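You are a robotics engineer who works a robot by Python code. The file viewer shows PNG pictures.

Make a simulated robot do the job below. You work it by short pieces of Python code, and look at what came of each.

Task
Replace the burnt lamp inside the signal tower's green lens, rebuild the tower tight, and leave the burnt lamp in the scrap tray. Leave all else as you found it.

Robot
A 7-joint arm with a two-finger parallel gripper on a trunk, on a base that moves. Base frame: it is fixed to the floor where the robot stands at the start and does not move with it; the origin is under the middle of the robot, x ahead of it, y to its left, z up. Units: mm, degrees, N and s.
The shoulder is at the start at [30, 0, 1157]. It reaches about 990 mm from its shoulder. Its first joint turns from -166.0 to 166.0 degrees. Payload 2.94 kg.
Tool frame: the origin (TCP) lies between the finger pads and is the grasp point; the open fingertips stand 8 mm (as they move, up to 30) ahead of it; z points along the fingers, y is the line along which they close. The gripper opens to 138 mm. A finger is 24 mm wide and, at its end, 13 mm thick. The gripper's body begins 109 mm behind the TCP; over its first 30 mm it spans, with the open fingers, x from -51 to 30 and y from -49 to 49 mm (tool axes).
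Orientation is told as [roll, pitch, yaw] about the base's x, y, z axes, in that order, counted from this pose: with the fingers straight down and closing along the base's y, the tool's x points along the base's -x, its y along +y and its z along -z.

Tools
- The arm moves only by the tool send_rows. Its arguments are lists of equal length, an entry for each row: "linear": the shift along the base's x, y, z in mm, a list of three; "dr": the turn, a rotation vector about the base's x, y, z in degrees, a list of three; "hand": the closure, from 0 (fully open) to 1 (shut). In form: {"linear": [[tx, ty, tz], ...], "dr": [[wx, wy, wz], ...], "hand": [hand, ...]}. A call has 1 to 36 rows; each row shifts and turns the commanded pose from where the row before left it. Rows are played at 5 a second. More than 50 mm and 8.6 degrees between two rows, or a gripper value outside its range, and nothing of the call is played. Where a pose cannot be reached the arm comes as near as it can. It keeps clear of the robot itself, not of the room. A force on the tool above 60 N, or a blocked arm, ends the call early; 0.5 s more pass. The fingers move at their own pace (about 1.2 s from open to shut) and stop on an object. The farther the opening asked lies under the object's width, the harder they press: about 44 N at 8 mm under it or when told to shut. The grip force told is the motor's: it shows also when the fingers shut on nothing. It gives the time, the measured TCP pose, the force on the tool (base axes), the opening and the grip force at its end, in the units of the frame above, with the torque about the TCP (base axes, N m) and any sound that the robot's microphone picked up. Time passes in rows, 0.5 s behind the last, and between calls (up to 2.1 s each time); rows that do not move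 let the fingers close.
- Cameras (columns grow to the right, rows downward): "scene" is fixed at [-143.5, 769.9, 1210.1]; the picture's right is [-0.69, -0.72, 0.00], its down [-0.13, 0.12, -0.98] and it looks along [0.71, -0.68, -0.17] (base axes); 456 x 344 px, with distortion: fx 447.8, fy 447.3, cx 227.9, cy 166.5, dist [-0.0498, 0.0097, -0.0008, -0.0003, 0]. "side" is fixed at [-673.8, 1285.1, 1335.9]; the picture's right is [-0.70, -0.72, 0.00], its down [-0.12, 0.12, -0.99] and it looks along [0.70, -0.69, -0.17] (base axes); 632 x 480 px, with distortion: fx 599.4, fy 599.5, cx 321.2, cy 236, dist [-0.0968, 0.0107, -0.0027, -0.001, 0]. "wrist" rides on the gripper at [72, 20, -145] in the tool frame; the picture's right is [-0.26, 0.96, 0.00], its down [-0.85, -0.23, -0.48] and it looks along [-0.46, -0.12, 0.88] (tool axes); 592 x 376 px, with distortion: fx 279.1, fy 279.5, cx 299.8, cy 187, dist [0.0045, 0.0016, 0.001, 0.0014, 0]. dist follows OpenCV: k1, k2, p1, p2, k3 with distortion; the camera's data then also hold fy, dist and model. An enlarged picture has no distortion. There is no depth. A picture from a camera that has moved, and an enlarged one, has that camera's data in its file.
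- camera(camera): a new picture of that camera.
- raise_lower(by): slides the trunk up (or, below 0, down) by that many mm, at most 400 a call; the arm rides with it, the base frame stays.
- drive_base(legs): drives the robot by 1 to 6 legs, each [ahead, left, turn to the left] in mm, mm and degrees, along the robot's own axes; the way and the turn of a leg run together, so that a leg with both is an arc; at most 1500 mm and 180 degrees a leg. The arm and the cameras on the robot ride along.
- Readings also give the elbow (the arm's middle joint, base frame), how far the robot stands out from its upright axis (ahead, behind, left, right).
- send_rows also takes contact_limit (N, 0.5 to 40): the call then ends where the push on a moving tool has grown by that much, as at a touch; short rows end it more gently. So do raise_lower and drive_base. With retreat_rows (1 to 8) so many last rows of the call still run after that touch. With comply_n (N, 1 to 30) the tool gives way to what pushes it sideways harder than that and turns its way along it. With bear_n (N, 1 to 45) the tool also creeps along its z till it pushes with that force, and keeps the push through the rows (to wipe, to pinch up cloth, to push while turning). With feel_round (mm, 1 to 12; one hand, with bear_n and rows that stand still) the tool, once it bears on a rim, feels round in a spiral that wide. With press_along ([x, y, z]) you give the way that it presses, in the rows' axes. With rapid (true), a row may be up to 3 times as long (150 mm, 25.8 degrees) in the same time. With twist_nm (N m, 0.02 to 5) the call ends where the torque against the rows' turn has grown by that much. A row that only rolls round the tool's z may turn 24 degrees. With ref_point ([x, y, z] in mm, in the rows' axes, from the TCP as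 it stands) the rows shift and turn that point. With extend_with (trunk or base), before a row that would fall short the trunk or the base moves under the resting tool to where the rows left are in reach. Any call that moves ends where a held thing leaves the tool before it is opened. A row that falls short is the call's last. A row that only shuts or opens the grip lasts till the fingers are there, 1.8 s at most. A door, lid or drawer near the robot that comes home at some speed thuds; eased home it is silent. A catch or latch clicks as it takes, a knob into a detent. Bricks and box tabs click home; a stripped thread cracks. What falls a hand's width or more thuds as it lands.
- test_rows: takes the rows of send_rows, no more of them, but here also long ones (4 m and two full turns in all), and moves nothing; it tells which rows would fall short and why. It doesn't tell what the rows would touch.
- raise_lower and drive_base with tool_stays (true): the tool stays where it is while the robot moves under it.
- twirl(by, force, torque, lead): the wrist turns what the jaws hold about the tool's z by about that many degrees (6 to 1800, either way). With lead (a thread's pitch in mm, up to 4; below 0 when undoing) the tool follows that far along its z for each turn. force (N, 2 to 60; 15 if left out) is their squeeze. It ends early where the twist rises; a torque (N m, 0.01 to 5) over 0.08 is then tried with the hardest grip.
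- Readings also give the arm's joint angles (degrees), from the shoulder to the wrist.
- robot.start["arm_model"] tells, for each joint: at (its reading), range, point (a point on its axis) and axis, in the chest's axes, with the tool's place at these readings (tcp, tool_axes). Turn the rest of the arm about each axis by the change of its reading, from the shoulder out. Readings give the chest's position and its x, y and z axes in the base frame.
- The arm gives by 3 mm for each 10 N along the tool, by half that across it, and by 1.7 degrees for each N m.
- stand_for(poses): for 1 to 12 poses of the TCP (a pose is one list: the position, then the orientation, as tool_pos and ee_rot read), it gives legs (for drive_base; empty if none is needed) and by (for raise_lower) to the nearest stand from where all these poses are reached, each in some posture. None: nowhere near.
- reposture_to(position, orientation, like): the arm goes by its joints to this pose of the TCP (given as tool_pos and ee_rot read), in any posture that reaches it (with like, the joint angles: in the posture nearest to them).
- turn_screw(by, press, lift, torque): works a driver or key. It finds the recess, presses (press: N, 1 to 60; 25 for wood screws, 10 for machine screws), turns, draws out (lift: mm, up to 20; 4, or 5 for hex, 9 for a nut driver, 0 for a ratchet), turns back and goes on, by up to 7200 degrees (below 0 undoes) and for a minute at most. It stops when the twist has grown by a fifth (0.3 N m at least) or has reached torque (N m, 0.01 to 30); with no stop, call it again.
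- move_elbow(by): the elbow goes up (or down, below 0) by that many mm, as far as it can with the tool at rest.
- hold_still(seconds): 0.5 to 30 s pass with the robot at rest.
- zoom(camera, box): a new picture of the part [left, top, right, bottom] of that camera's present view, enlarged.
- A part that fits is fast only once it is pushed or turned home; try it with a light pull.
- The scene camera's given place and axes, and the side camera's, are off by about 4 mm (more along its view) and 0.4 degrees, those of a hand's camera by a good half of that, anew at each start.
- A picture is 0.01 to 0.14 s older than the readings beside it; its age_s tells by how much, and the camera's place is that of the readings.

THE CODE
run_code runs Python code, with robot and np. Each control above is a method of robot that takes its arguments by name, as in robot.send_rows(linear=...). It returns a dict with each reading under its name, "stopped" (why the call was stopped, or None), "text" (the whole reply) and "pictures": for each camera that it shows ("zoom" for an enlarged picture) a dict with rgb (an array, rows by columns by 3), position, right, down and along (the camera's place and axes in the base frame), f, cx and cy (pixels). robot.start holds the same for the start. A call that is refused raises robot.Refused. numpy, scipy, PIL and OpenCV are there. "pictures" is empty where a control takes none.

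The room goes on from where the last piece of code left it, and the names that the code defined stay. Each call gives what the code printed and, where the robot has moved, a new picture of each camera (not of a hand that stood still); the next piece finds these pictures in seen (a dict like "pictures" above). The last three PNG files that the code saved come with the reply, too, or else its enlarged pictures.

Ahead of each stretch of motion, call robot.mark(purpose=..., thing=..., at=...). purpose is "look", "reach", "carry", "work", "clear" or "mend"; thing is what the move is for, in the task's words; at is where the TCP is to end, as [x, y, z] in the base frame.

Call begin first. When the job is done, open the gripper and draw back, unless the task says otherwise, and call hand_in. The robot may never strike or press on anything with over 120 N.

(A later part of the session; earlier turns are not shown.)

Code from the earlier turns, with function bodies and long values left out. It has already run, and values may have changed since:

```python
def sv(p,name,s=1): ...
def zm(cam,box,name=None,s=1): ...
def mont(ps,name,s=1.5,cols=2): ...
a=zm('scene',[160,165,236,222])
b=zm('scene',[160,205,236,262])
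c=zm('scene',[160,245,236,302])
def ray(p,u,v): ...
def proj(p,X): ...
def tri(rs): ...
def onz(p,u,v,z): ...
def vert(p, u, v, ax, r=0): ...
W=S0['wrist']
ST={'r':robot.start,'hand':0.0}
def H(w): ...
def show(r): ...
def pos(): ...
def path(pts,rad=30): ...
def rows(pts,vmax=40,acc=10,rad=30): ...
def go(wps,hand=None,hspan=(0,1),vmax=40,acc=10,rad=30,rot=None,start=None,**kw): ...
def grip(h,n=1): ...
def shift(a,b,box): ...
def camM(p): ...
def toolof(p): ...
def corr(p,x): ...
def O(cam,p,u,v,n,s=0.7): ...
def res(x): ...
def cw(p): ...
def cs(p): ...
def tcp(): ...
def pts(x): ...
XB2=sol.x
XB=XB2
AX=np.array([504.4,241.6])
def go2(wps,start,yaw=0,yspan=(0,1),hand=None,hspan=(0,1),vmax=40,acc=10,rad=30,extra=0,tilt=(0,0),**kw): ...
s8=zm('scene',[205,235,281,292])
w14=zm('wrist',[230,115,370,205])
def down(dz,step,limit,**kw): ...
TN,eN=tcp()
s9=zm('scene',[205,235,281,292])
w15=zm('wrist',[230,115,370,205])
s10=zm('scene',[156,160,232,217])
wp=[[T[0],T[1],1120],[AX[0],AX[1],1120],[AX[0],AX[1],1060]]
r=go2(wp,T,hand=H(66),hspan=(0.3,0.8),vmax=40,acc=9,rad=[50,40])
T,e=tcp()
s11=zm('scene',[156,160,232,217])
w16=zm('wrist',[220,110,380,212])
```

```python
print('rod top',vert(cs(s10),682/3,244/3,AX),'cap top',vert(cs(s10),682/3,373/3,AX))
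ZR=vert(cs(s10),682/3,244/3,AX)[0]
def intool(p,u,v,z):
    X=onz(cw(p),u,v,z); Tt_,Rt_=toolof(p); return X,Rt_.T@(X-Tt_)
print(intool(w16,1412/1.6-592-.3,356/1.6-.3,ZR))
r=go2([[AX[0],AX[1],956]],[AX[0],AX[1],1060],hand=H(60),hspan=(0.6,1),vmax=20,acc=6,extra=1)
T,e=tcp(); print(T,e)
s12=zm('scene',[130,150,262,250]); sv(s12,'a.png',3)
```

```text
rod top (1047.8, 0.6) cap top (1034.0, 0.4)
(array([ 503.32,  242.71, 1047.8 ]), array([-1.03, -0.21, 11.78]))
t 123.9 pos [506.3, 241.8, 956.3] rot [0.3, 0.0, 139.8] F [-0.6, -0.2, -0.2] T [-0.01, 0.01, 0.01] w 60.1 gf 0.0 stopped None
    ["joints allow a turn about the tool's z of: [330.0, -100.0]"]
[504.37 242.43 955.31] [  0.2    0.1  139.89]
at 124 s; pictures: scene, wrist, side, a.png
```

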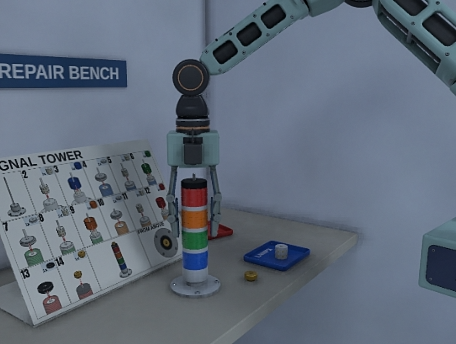

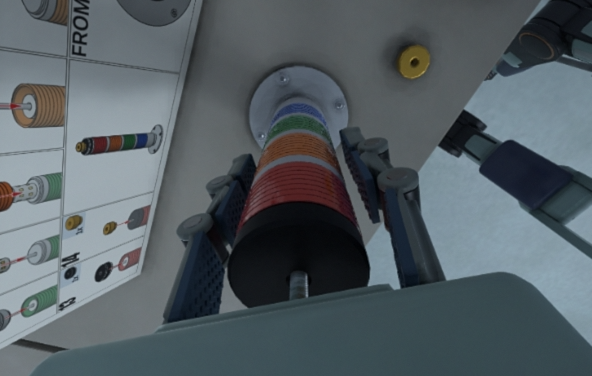

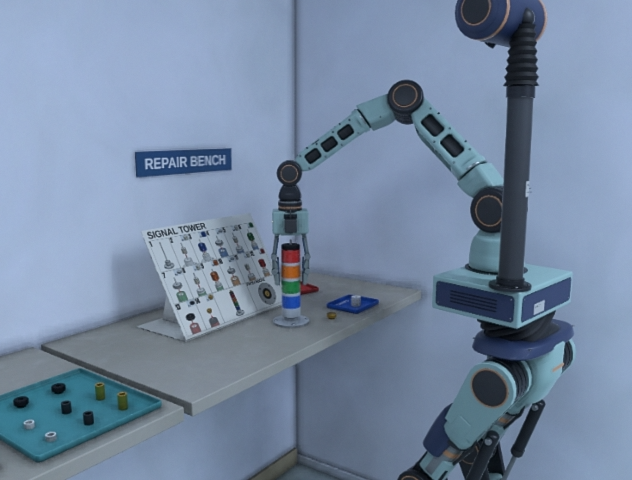

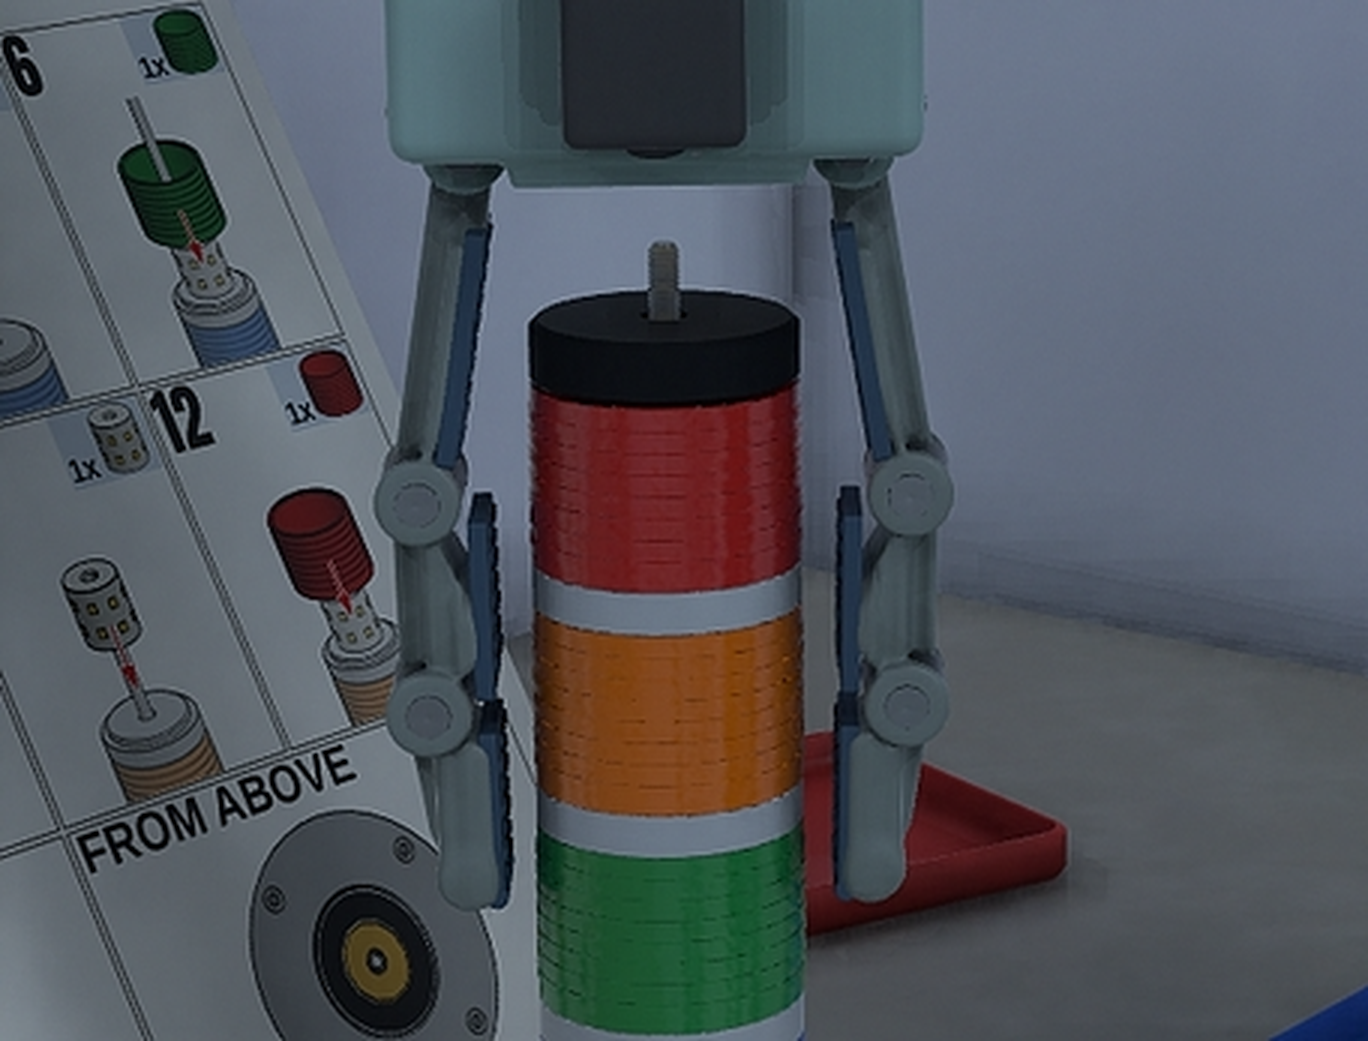

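```python
r=show(robot.send_rows(linear=[[0,0,0]]*5,dr=[[0,0,0]]*5,hand=[H(53),H(48),H(44),H(44),H(44)])); ST['hand']=H(44)
TS,eS=tcp(); print(TS,eS)
s13=zm('scene',[130,150,262,250]); sv(s13,'a.png',3)
s14=zm('scene',[156,205,232,262]); 
w17=zm('wrist',[200,100,400,320]); w18=zm('wrist',[230,55,370,150]); mont([s14,w18],'b.png',1.6)
WS0=robot.camera(camera='wrist')['pictures']['wrist']
```

```text
t 125.7 pos [506.2, 241.6, 956.7] rot [0.3, 0.0, 139.8] F [-0.5, -0.5, 0.2] T [0.01, 0.0, -0.01] w 49.7 gf 24.4 stopped None
    ['mean force: [-0.01, 0.04, 0.27]', "joints allow a turn about the tool's z of: [330.0, -100.0]"]
[504.27 242.32 955.72] [  0.16   0.1  139.88]
at 126 s; pictures: scene, wrist, side, a.png, b.png
```

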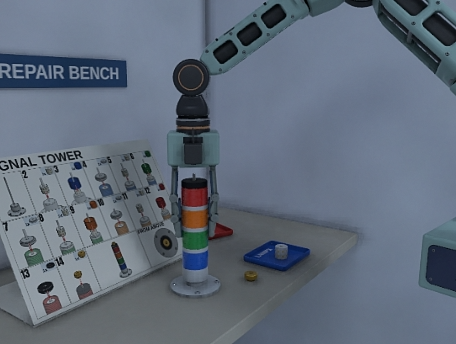

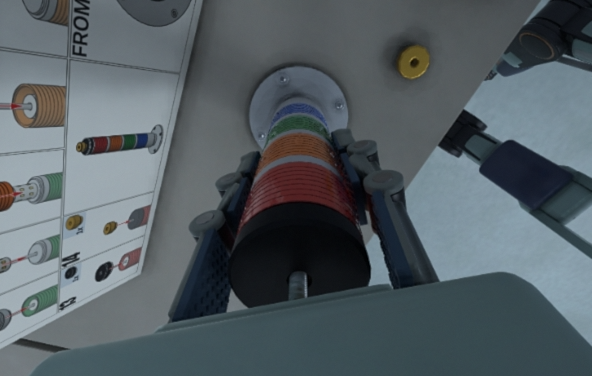

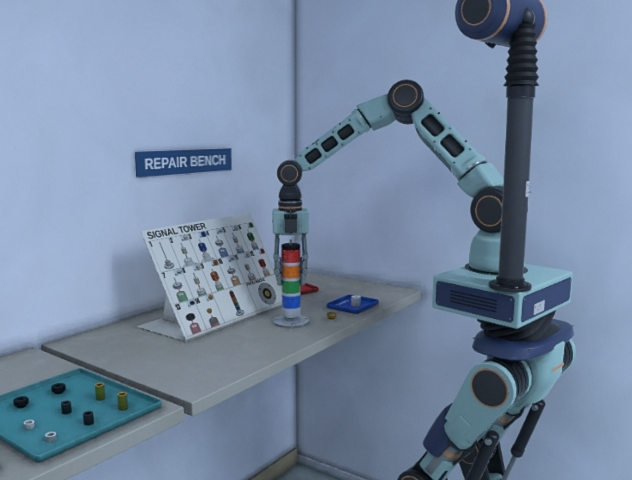

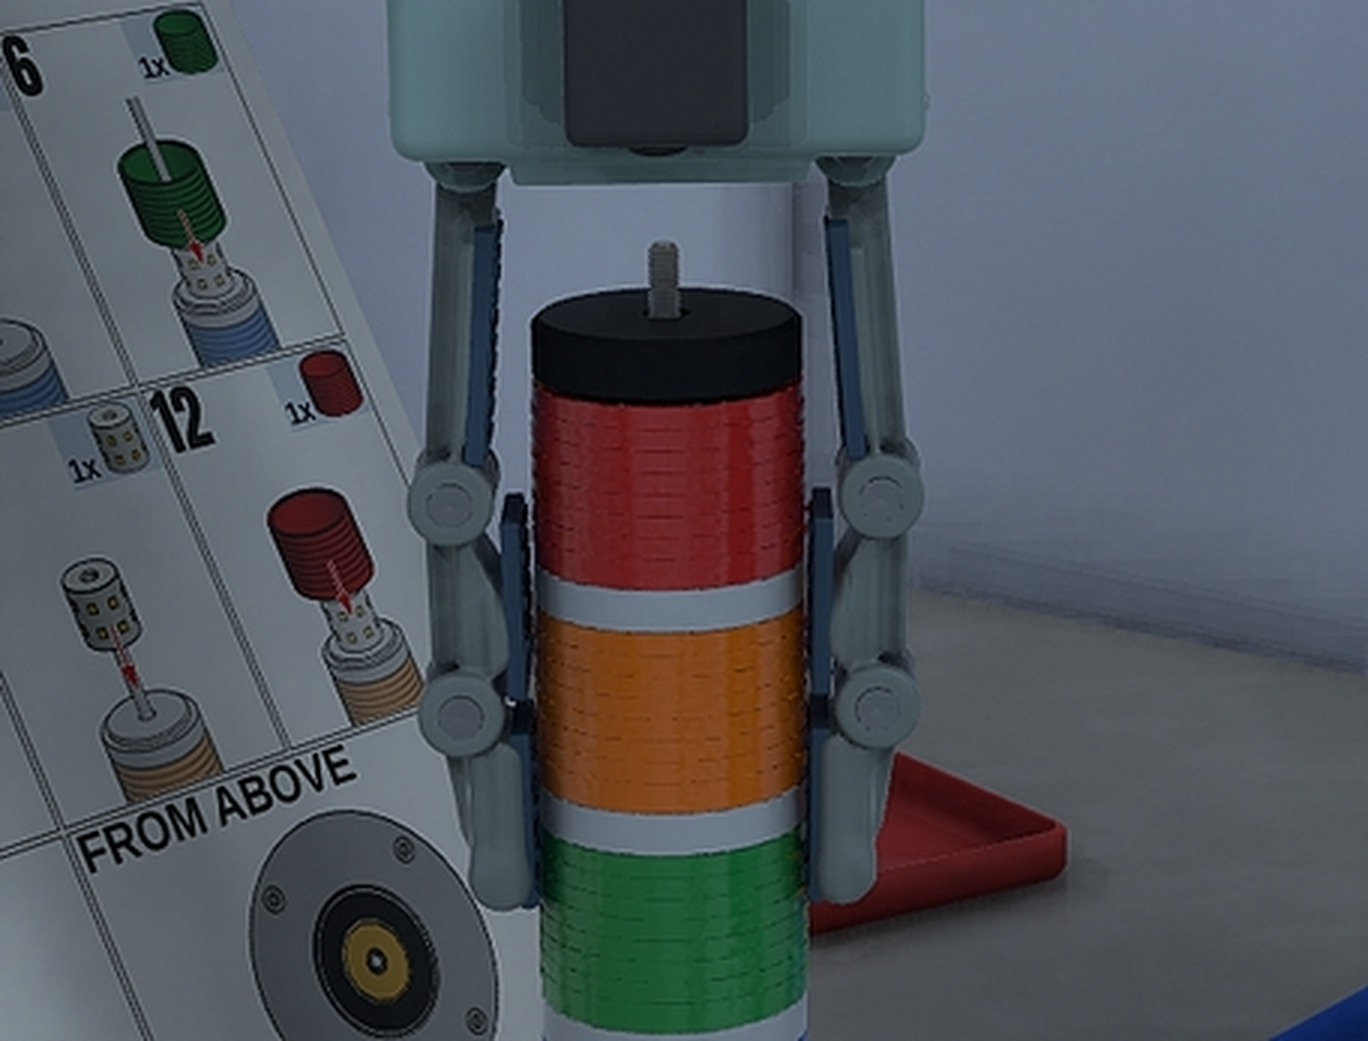

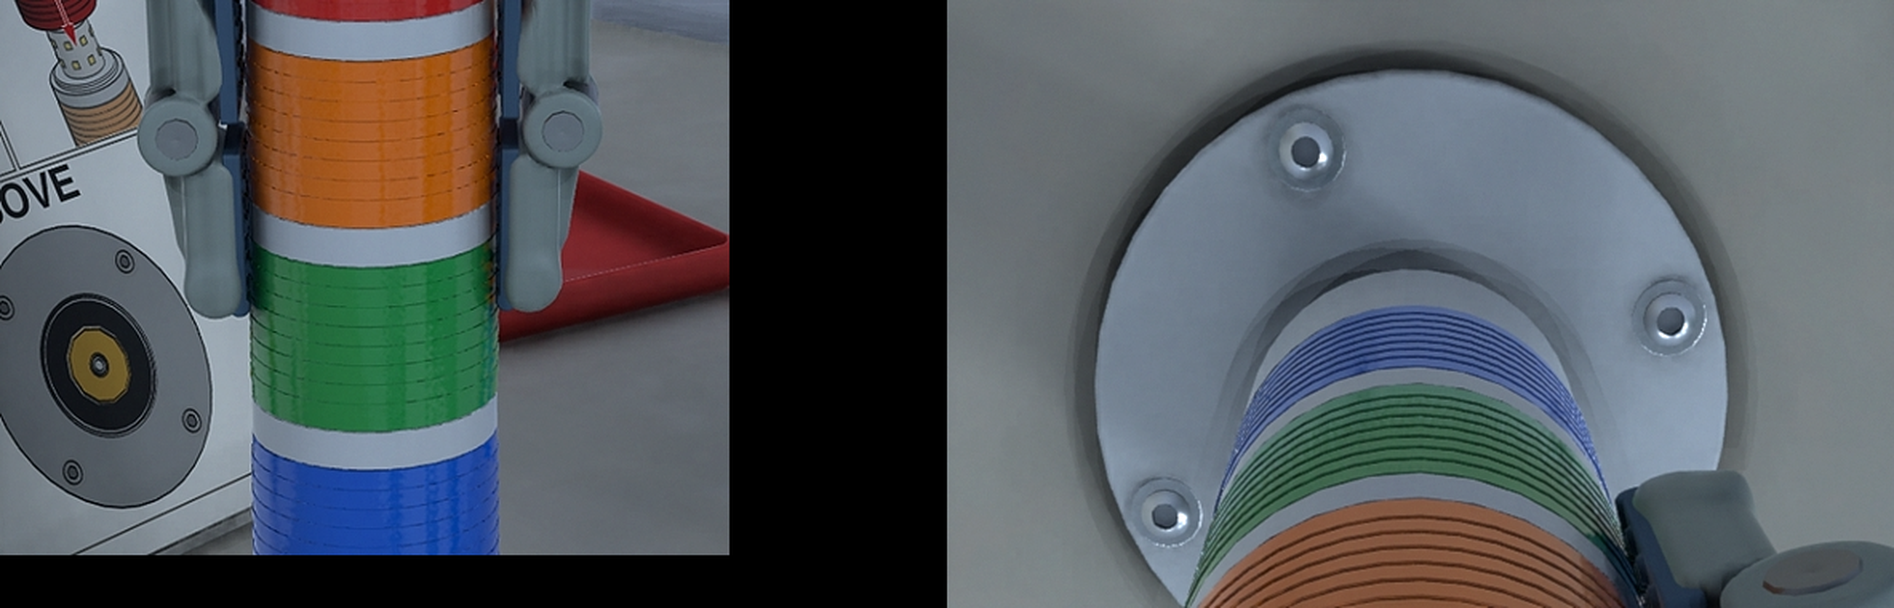

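```python
robot.mark(purpose='carry',thing='green lens with the stack above it, off the rod',at=[AX[0],AX[1],1112])
lin=[[0,0,z] for z in [1,2,3,4]+[5]*28+[3.5,2,1]]
print(sum(l[2] for l in lin),len(lin))
r=show(robot.send_rows(linear=lin,dr=[[0,0,0]]*len(lin),hand=[ST['hand']]*len(lin),contact_limit=14))
TU,eU=tcp(); print(TU,eU)
s15=zm('scene',[120,80,270,280]); 
s16=zm('scene',[156,140,232,197]); s17=zm('scene',[156,215,232,272]);w19=zm('wrist',[230,40,370,130]); w20=zm('wrist',[200,100,400,320]); mont([s16,s17,w19,w20],'b.png',1.4); sv(s15,'a.png',3)
```

```text
156.5 35
t 133.1 pos [505.9, 240.3, 1113.7] rot [0.3, 0.0, 139.8] F [-0.2, -0.1, -1.8] T [0.0, 0.03, -0.02] w 49.7 gf 24.4 stopped None
    ["joints allow a turn about the tool's z of: [290.0, -100.0]"]
[ 504.76  241.89 1113.27] [  0.11  -0.   139.87]
at 133 s; pictures: scene, wrist, side, b.png, a.png
```

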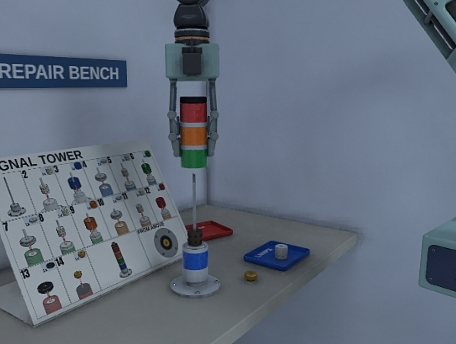

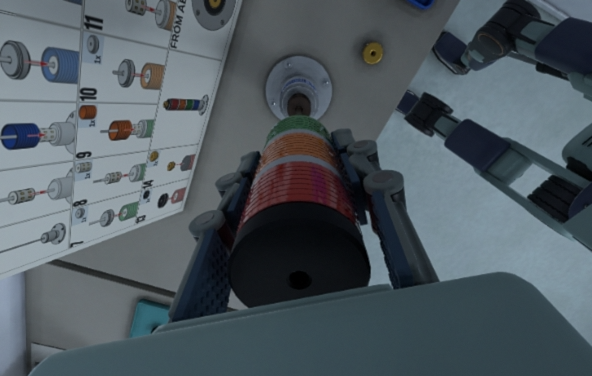

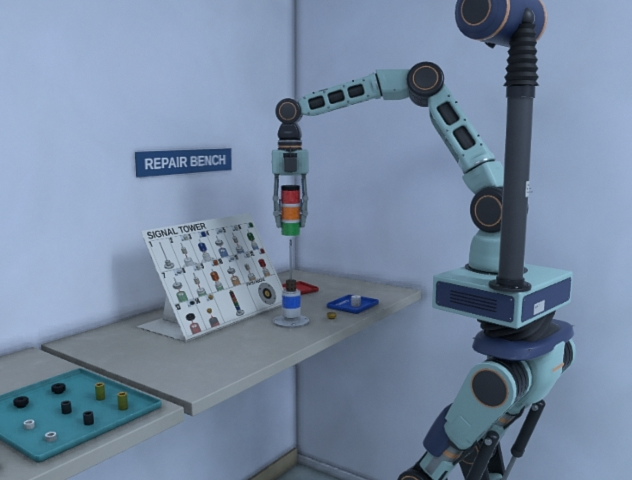

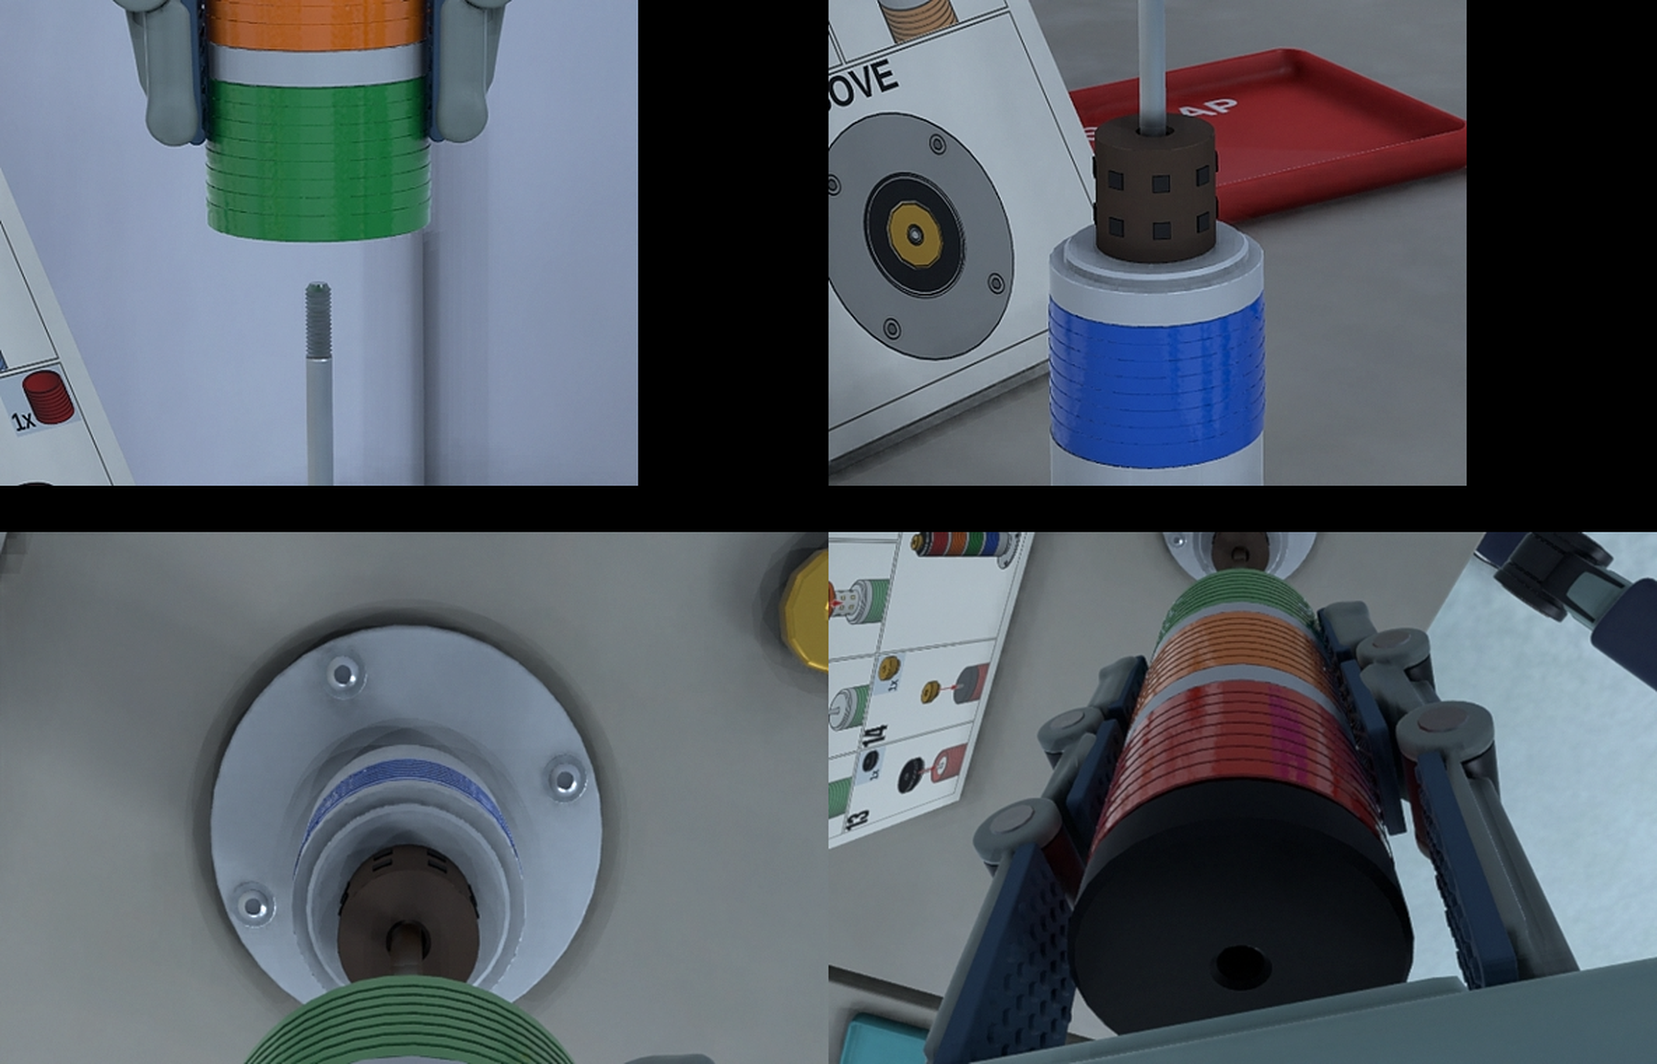

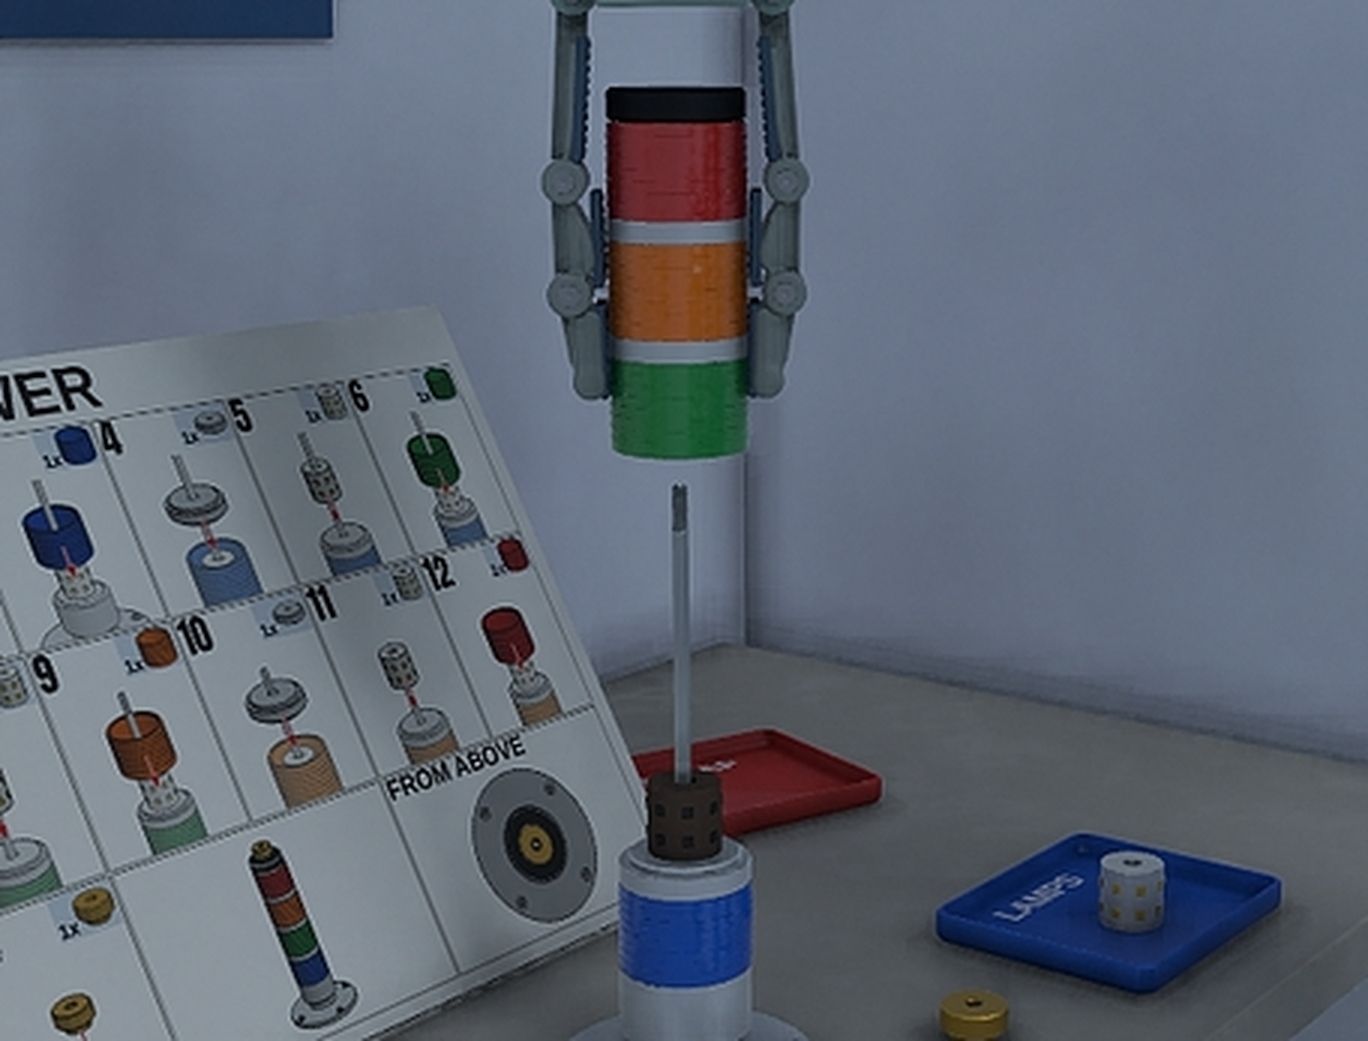

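```python
robot.mark(purpose='carry',thing='green lens with the stack above it, to the bench',at=[470,380,870])
wp=[[470,380,TU[2]+3],[470,380,877]]
print(go2(wp,TU,vmax=24,acc=3.5,rad=65,test=True))
r=go2(wp,TU,vmax=24,acc=3.5,rad=65)
print(tcp())
r=down(13,1.2,3)
TB,eB=tcp(); print(TB,eB)
s18=zm('scene',[60,200,230,330]); sv(s18,'a.png',3)
w21=zm('wrist',[200,100,400,320]); mont([w20,w21],'b.png',1.4)
```

```text
('every row is in reach', 22)
t 137.9 pos [470.6, 379.0, 877.4] rot [-0.2, 0.1, 140.0] F [0.0, 0.1, -2.2] T [0.02, 0.04, 0.01] w 49.7 gf 25.0 stopped None
    ["joints allow a turn about the tool's z of: [300.0, -110.0]"]
(array([469.73, 379.79, 876.07]), array([ -0.14,   0.14, 139.78]))
t 140.3 pos [470.7, 379.0, 868.1] rot [-0.1, 0.1, 140.0] F [0.5, -0.2, 0.2] T [0.0, 0.04, -0.02] w 49.7 gf 24.4 stopped stopped in row 9: the force on the tool changed by as much as was asked; the commanded pose now lies on the row's line, as far along as the tool got
    ["joints allow a turn about the tool's z of: [300.0, -110.0]", "stopped in row 9: the force on the tool changed by as much as was asked; the commanded pose now lies on the row's line, as far along as the tool got"]
[470.57 378.6  869.18] [ -0.09   0.04 139.87]
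at 140 s; pictures: scene, wrist, side, a.png, b.png
```

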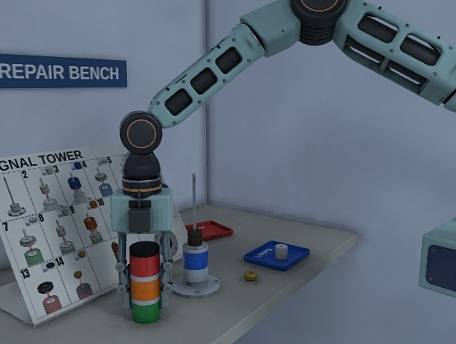

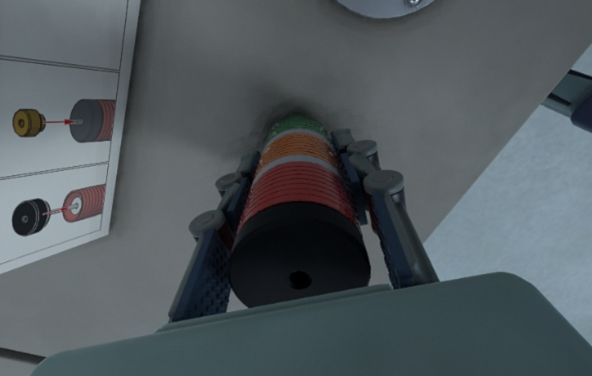

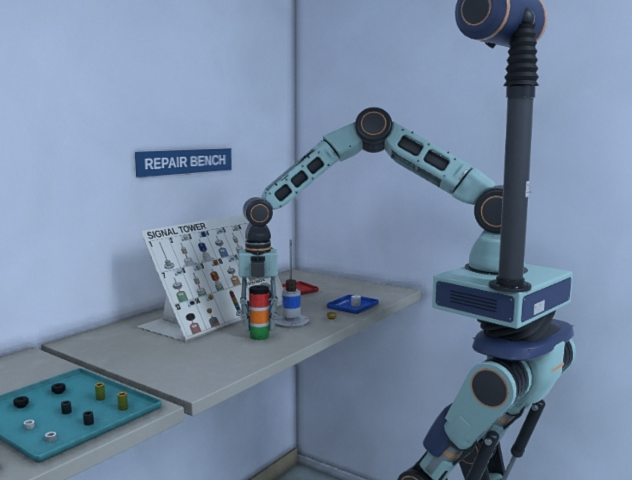

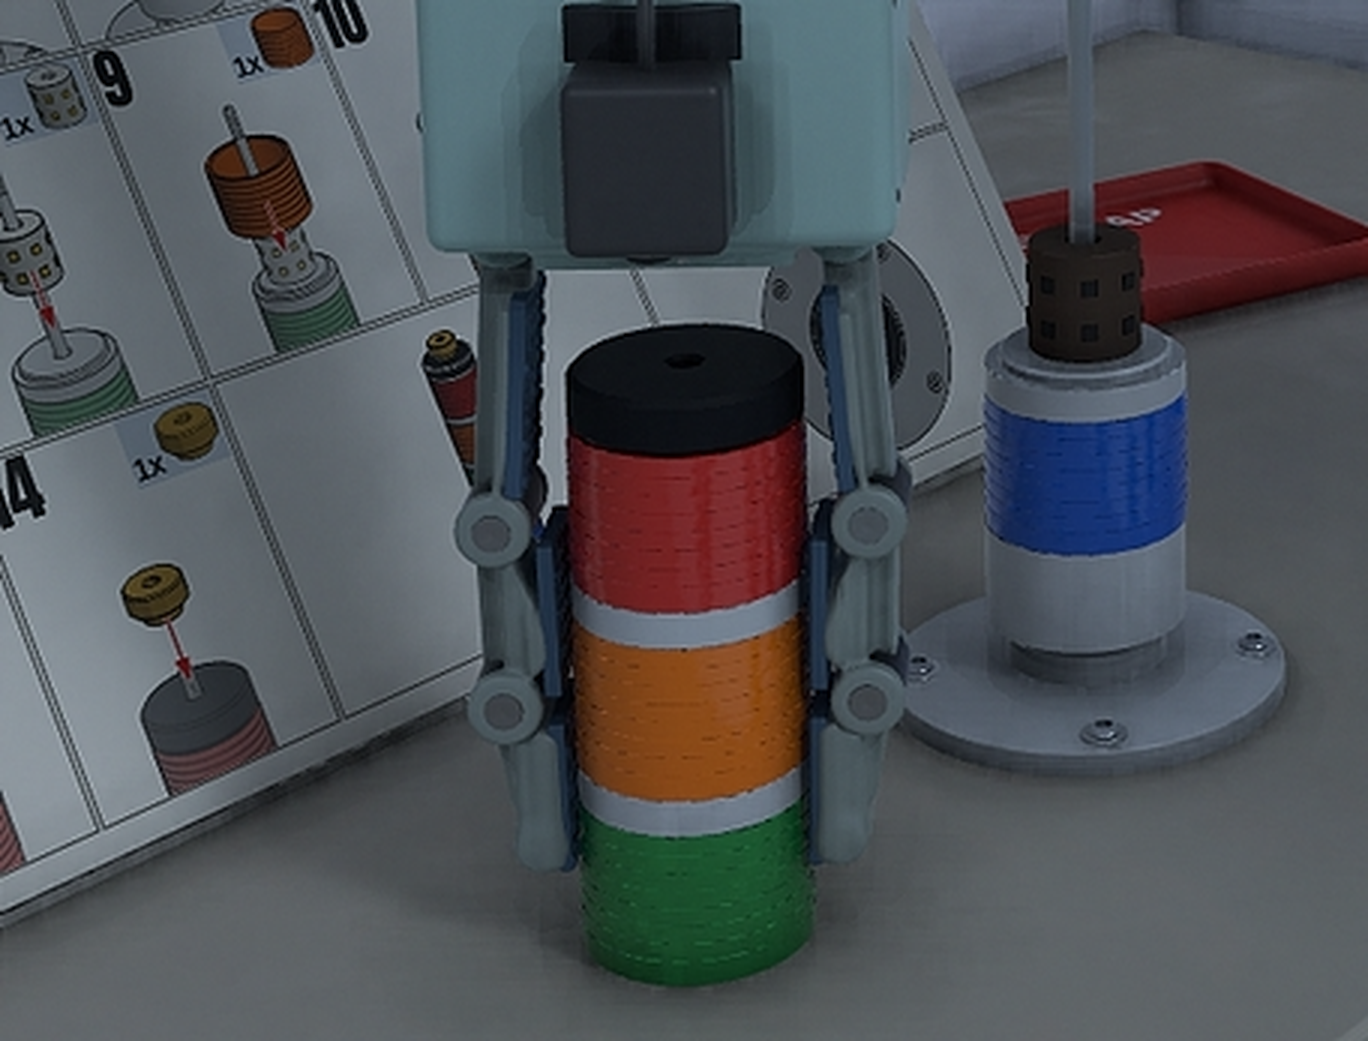

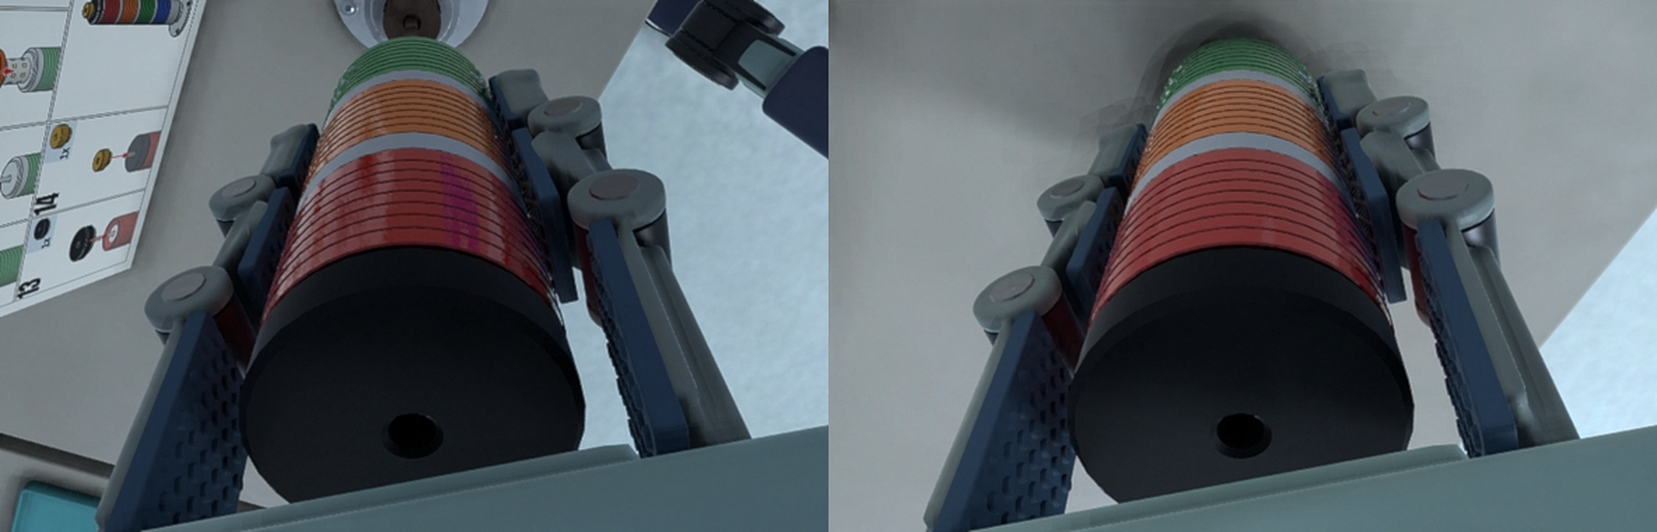

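```python
robot.mark(purpose='clear',thing='green lens with the stack above it',at=[TB[0],TB[1],1000])
r=show(robot.send_rows(linear=[[0,0,0]]*3,dr=[[0,0,0]]*3,hand=[H(51),H(58),H(66)])); ST['hand']=H(66)
TB2,eB2=tcp(); print(TB2,eB2)
w22=zm('wrist',[200,100,400,320]); s19=zm('scene',[100,235,200,330]); mont([w22,s19],'b.png',1.4)
AX=np.array([504.4,242.0])
robot.mark(purpose='reach',thing='burnt lamp',at=[AX[0],AX[1],951.5])
wp=[[TB[0],TB[1],1115],[AX[0],AX[1],1115],[AX[0],AX[1],951.5]]
r=go2(wp,TB,hand=H(42),hspan=(0.45,0.7),vmax=36,acc=7,rad=[90,45],extra=1)
T,e=tcp(); print(T,e)
s20=zm('scene',[130,150,262,260]); sv(s20,'a.png',2.5)
w23=zm('wrist',[230,115,370,205]); s21=zm('scene',[156,205,232,262]); mont([s21,w23],'c.png',1.6)
```

```text
t 141.2 pos [470.7, 378.9, 868.1] rot [-0.1, 0.1, 139.9] F [0.3, -0.3, -0.4] T [-0.06, 0.01, 0.01] w 65.9 gf 0.2 stopped None
    ['mean force: [0.16, 0.14, 0.15]', "joints allow a turn about the tool's z of: [300.0, -110.0]"]
[470.54 378.57 869.17] [ -0.07   0.04 139.86]
t 145.7 pos [505.2, 241.7, 952.0] rot [0.1, 0.1, 139.8] F [0.1, 0.3, 0.3] T [-0.01, 0.05, 0.01] w 42.3 gf 0.0 stopped None
    ["joints allow a turn about the tool's z of: [330.0, -100.0]"]
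[503.9  241.48 950.65] [  0.12   0.09 139.8 ]
at 146 s; pictures: scene, wrist, side, b.png, a.png, c.png
```

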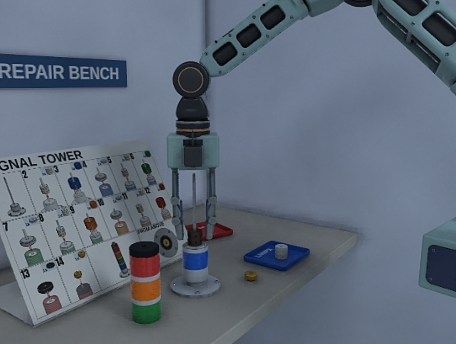

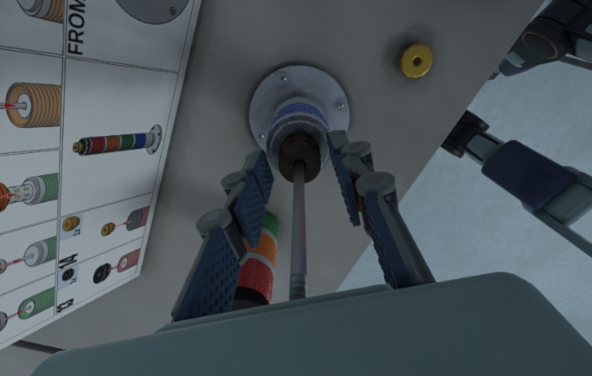

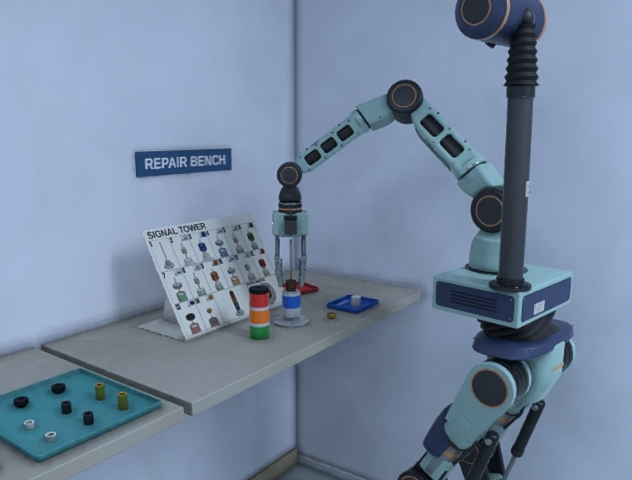

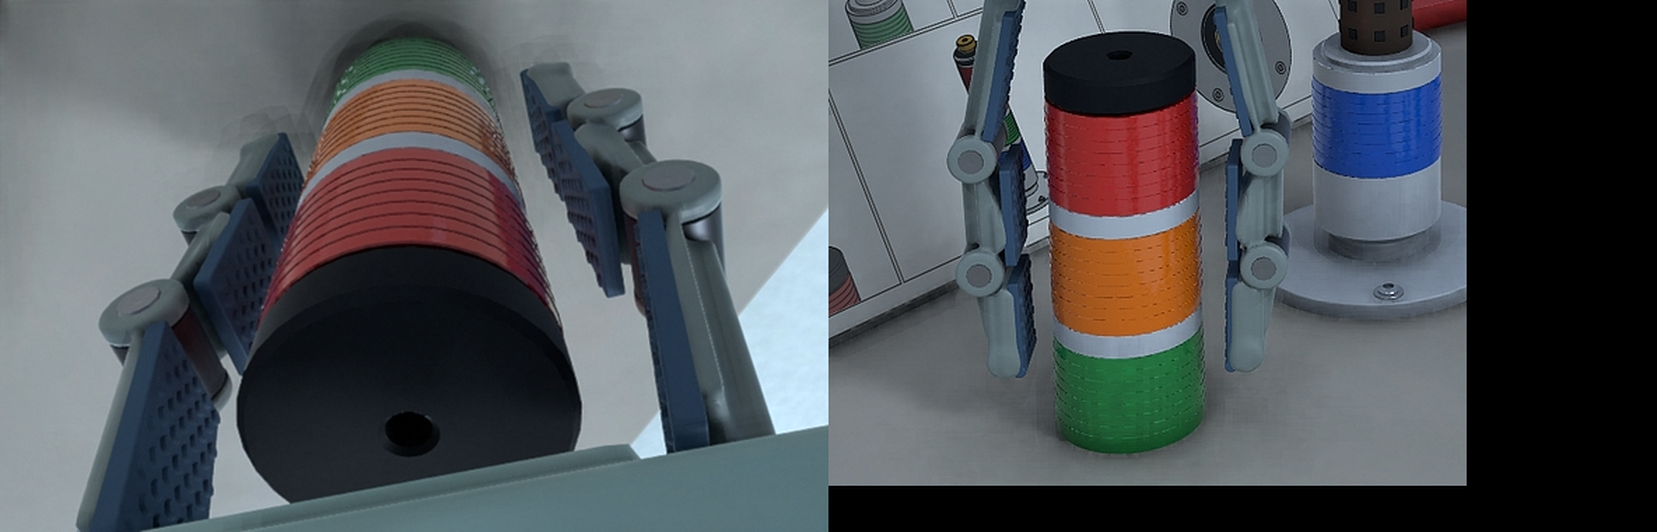

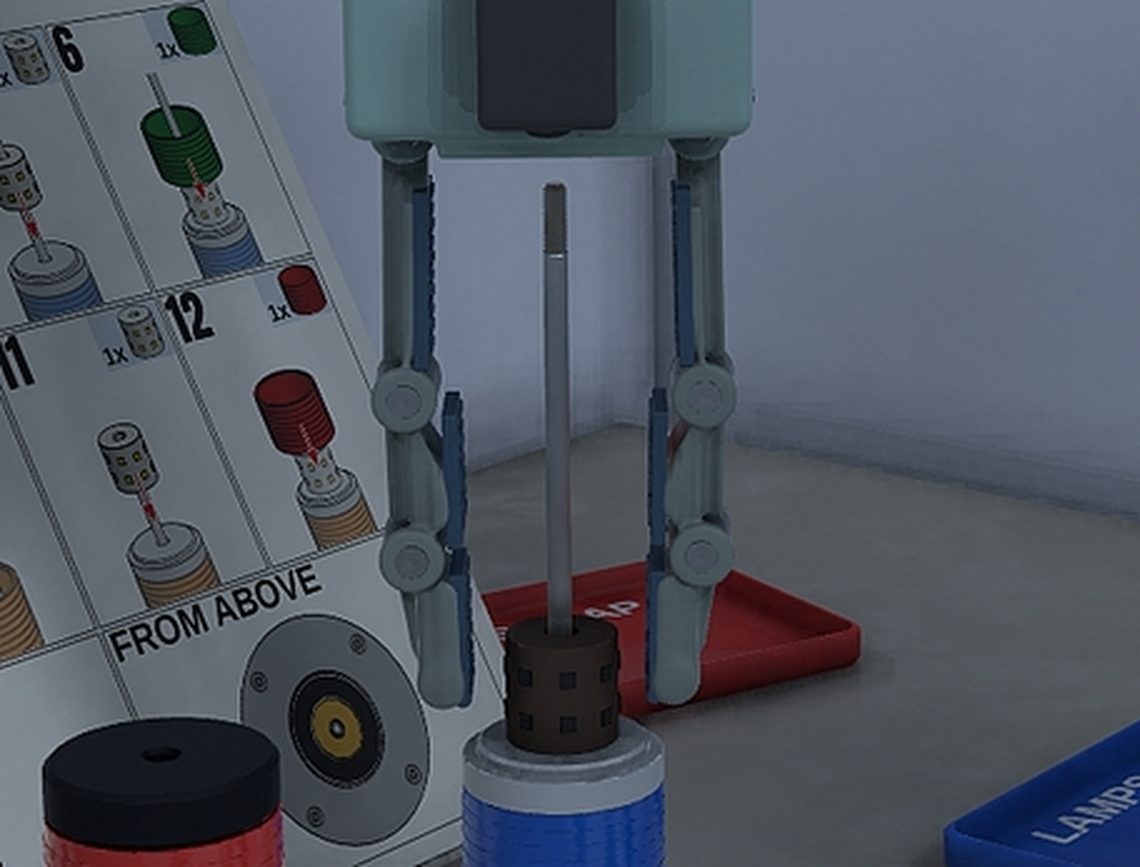

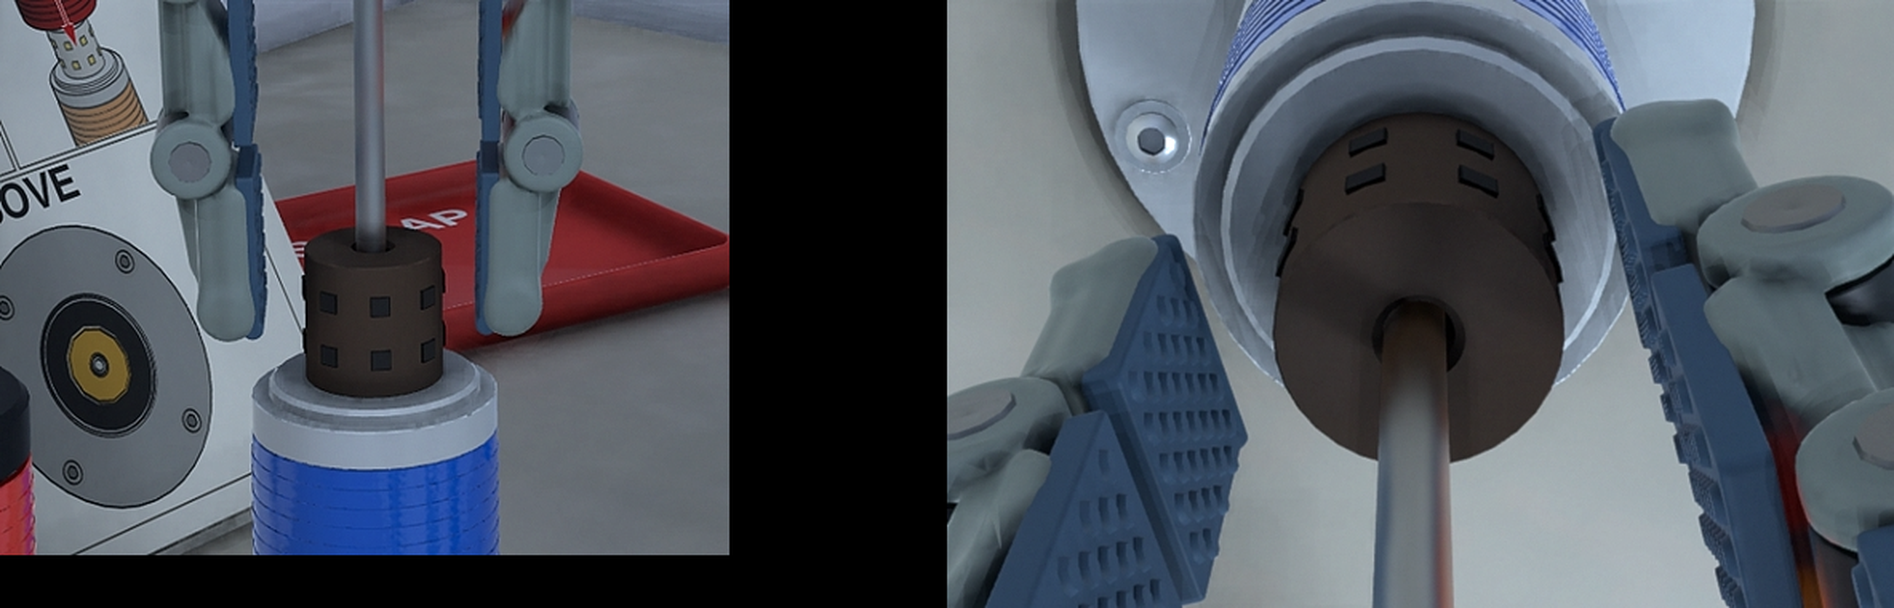

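```python
r=show(robot.send_rows(linear=[[0,0,0]]*4,dr=[[0,0,0]]*4,hand=[H(33),H(27),H(23.5),H(23.5)])); ST['hand']=H(23.5)
TL,eL=tcp(); print(TL,eL)
w24=zm('wrist',[230,115,370,205])
robot.mark(purpose='carry',thing='burnt lamp, off the rod',at=[AX[0],AX[1],1103])
lin=[[0,0,z] for z in [1.5,3.5]+[5]*28+[4,2]]
r=show(robot.send_rows(linear=lin,dr=[[0,0,0]]*len(lin),hand=[ST['hand']]*len(lin),contact_limit=14))
TL2,eL2=tcp(); print(TL2,eL2)
w25=zm('wrist',[230,115,370,205]); s22=zm('scene',[156,140,232,197]); w25b=zm('wrist',[230,40,370,130]); s23=zm('scene',[180,205,256,262]); mont([w24,w25,s22,s23],'a.png',1.5)
print('red tray',[onz(cw(W),u/2,v/2,830) for u,v in [(765,340),(766,424),(874,412)]])
wp=[[715,25,1100],[715,25,872]]
print(go2(wp,TL2,vmax=40,acc=8,rad=150,test=True))
```

```text
t 147.3 pos [505.3, 241.7, 951.9] rot [0.1, 0.1, 139.8] F [-0.5, 0.4, 0.0] T [0.0, -0.01, -0.01] w 27.9 gf 17.8 stopped None
    ['mean force: [0.08, 0.47, -0.1]', "joints allow a turn about the tool's z of: [330.0, -100.0]"]
[503.88 241.48 950.65] [  0.12   0.09 139.8 ]
t 154.1 pos [504.3, 242.6, 1103.4] rot [0.1, 0.1, 139.8] F [0.0, 0.1, 0.2] T [-0.01, -0.02, 0.01] w 27.9 gf 18.0 stopped None
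    ["joints allow a turn about the tool's z of: [320.0, -100.0]"]
[ 503.47  242.87 1101.82] [  0.08   0.12 139.84]
red tray [array([672.8, -33.6, 830. ]), array([785.36, -46.23, 830.  ]), array([801.48,  80.48, 830.  ])]
('every row is in reach', 17)
at 154 s; pictures: scene, wrist, side, a.png
```

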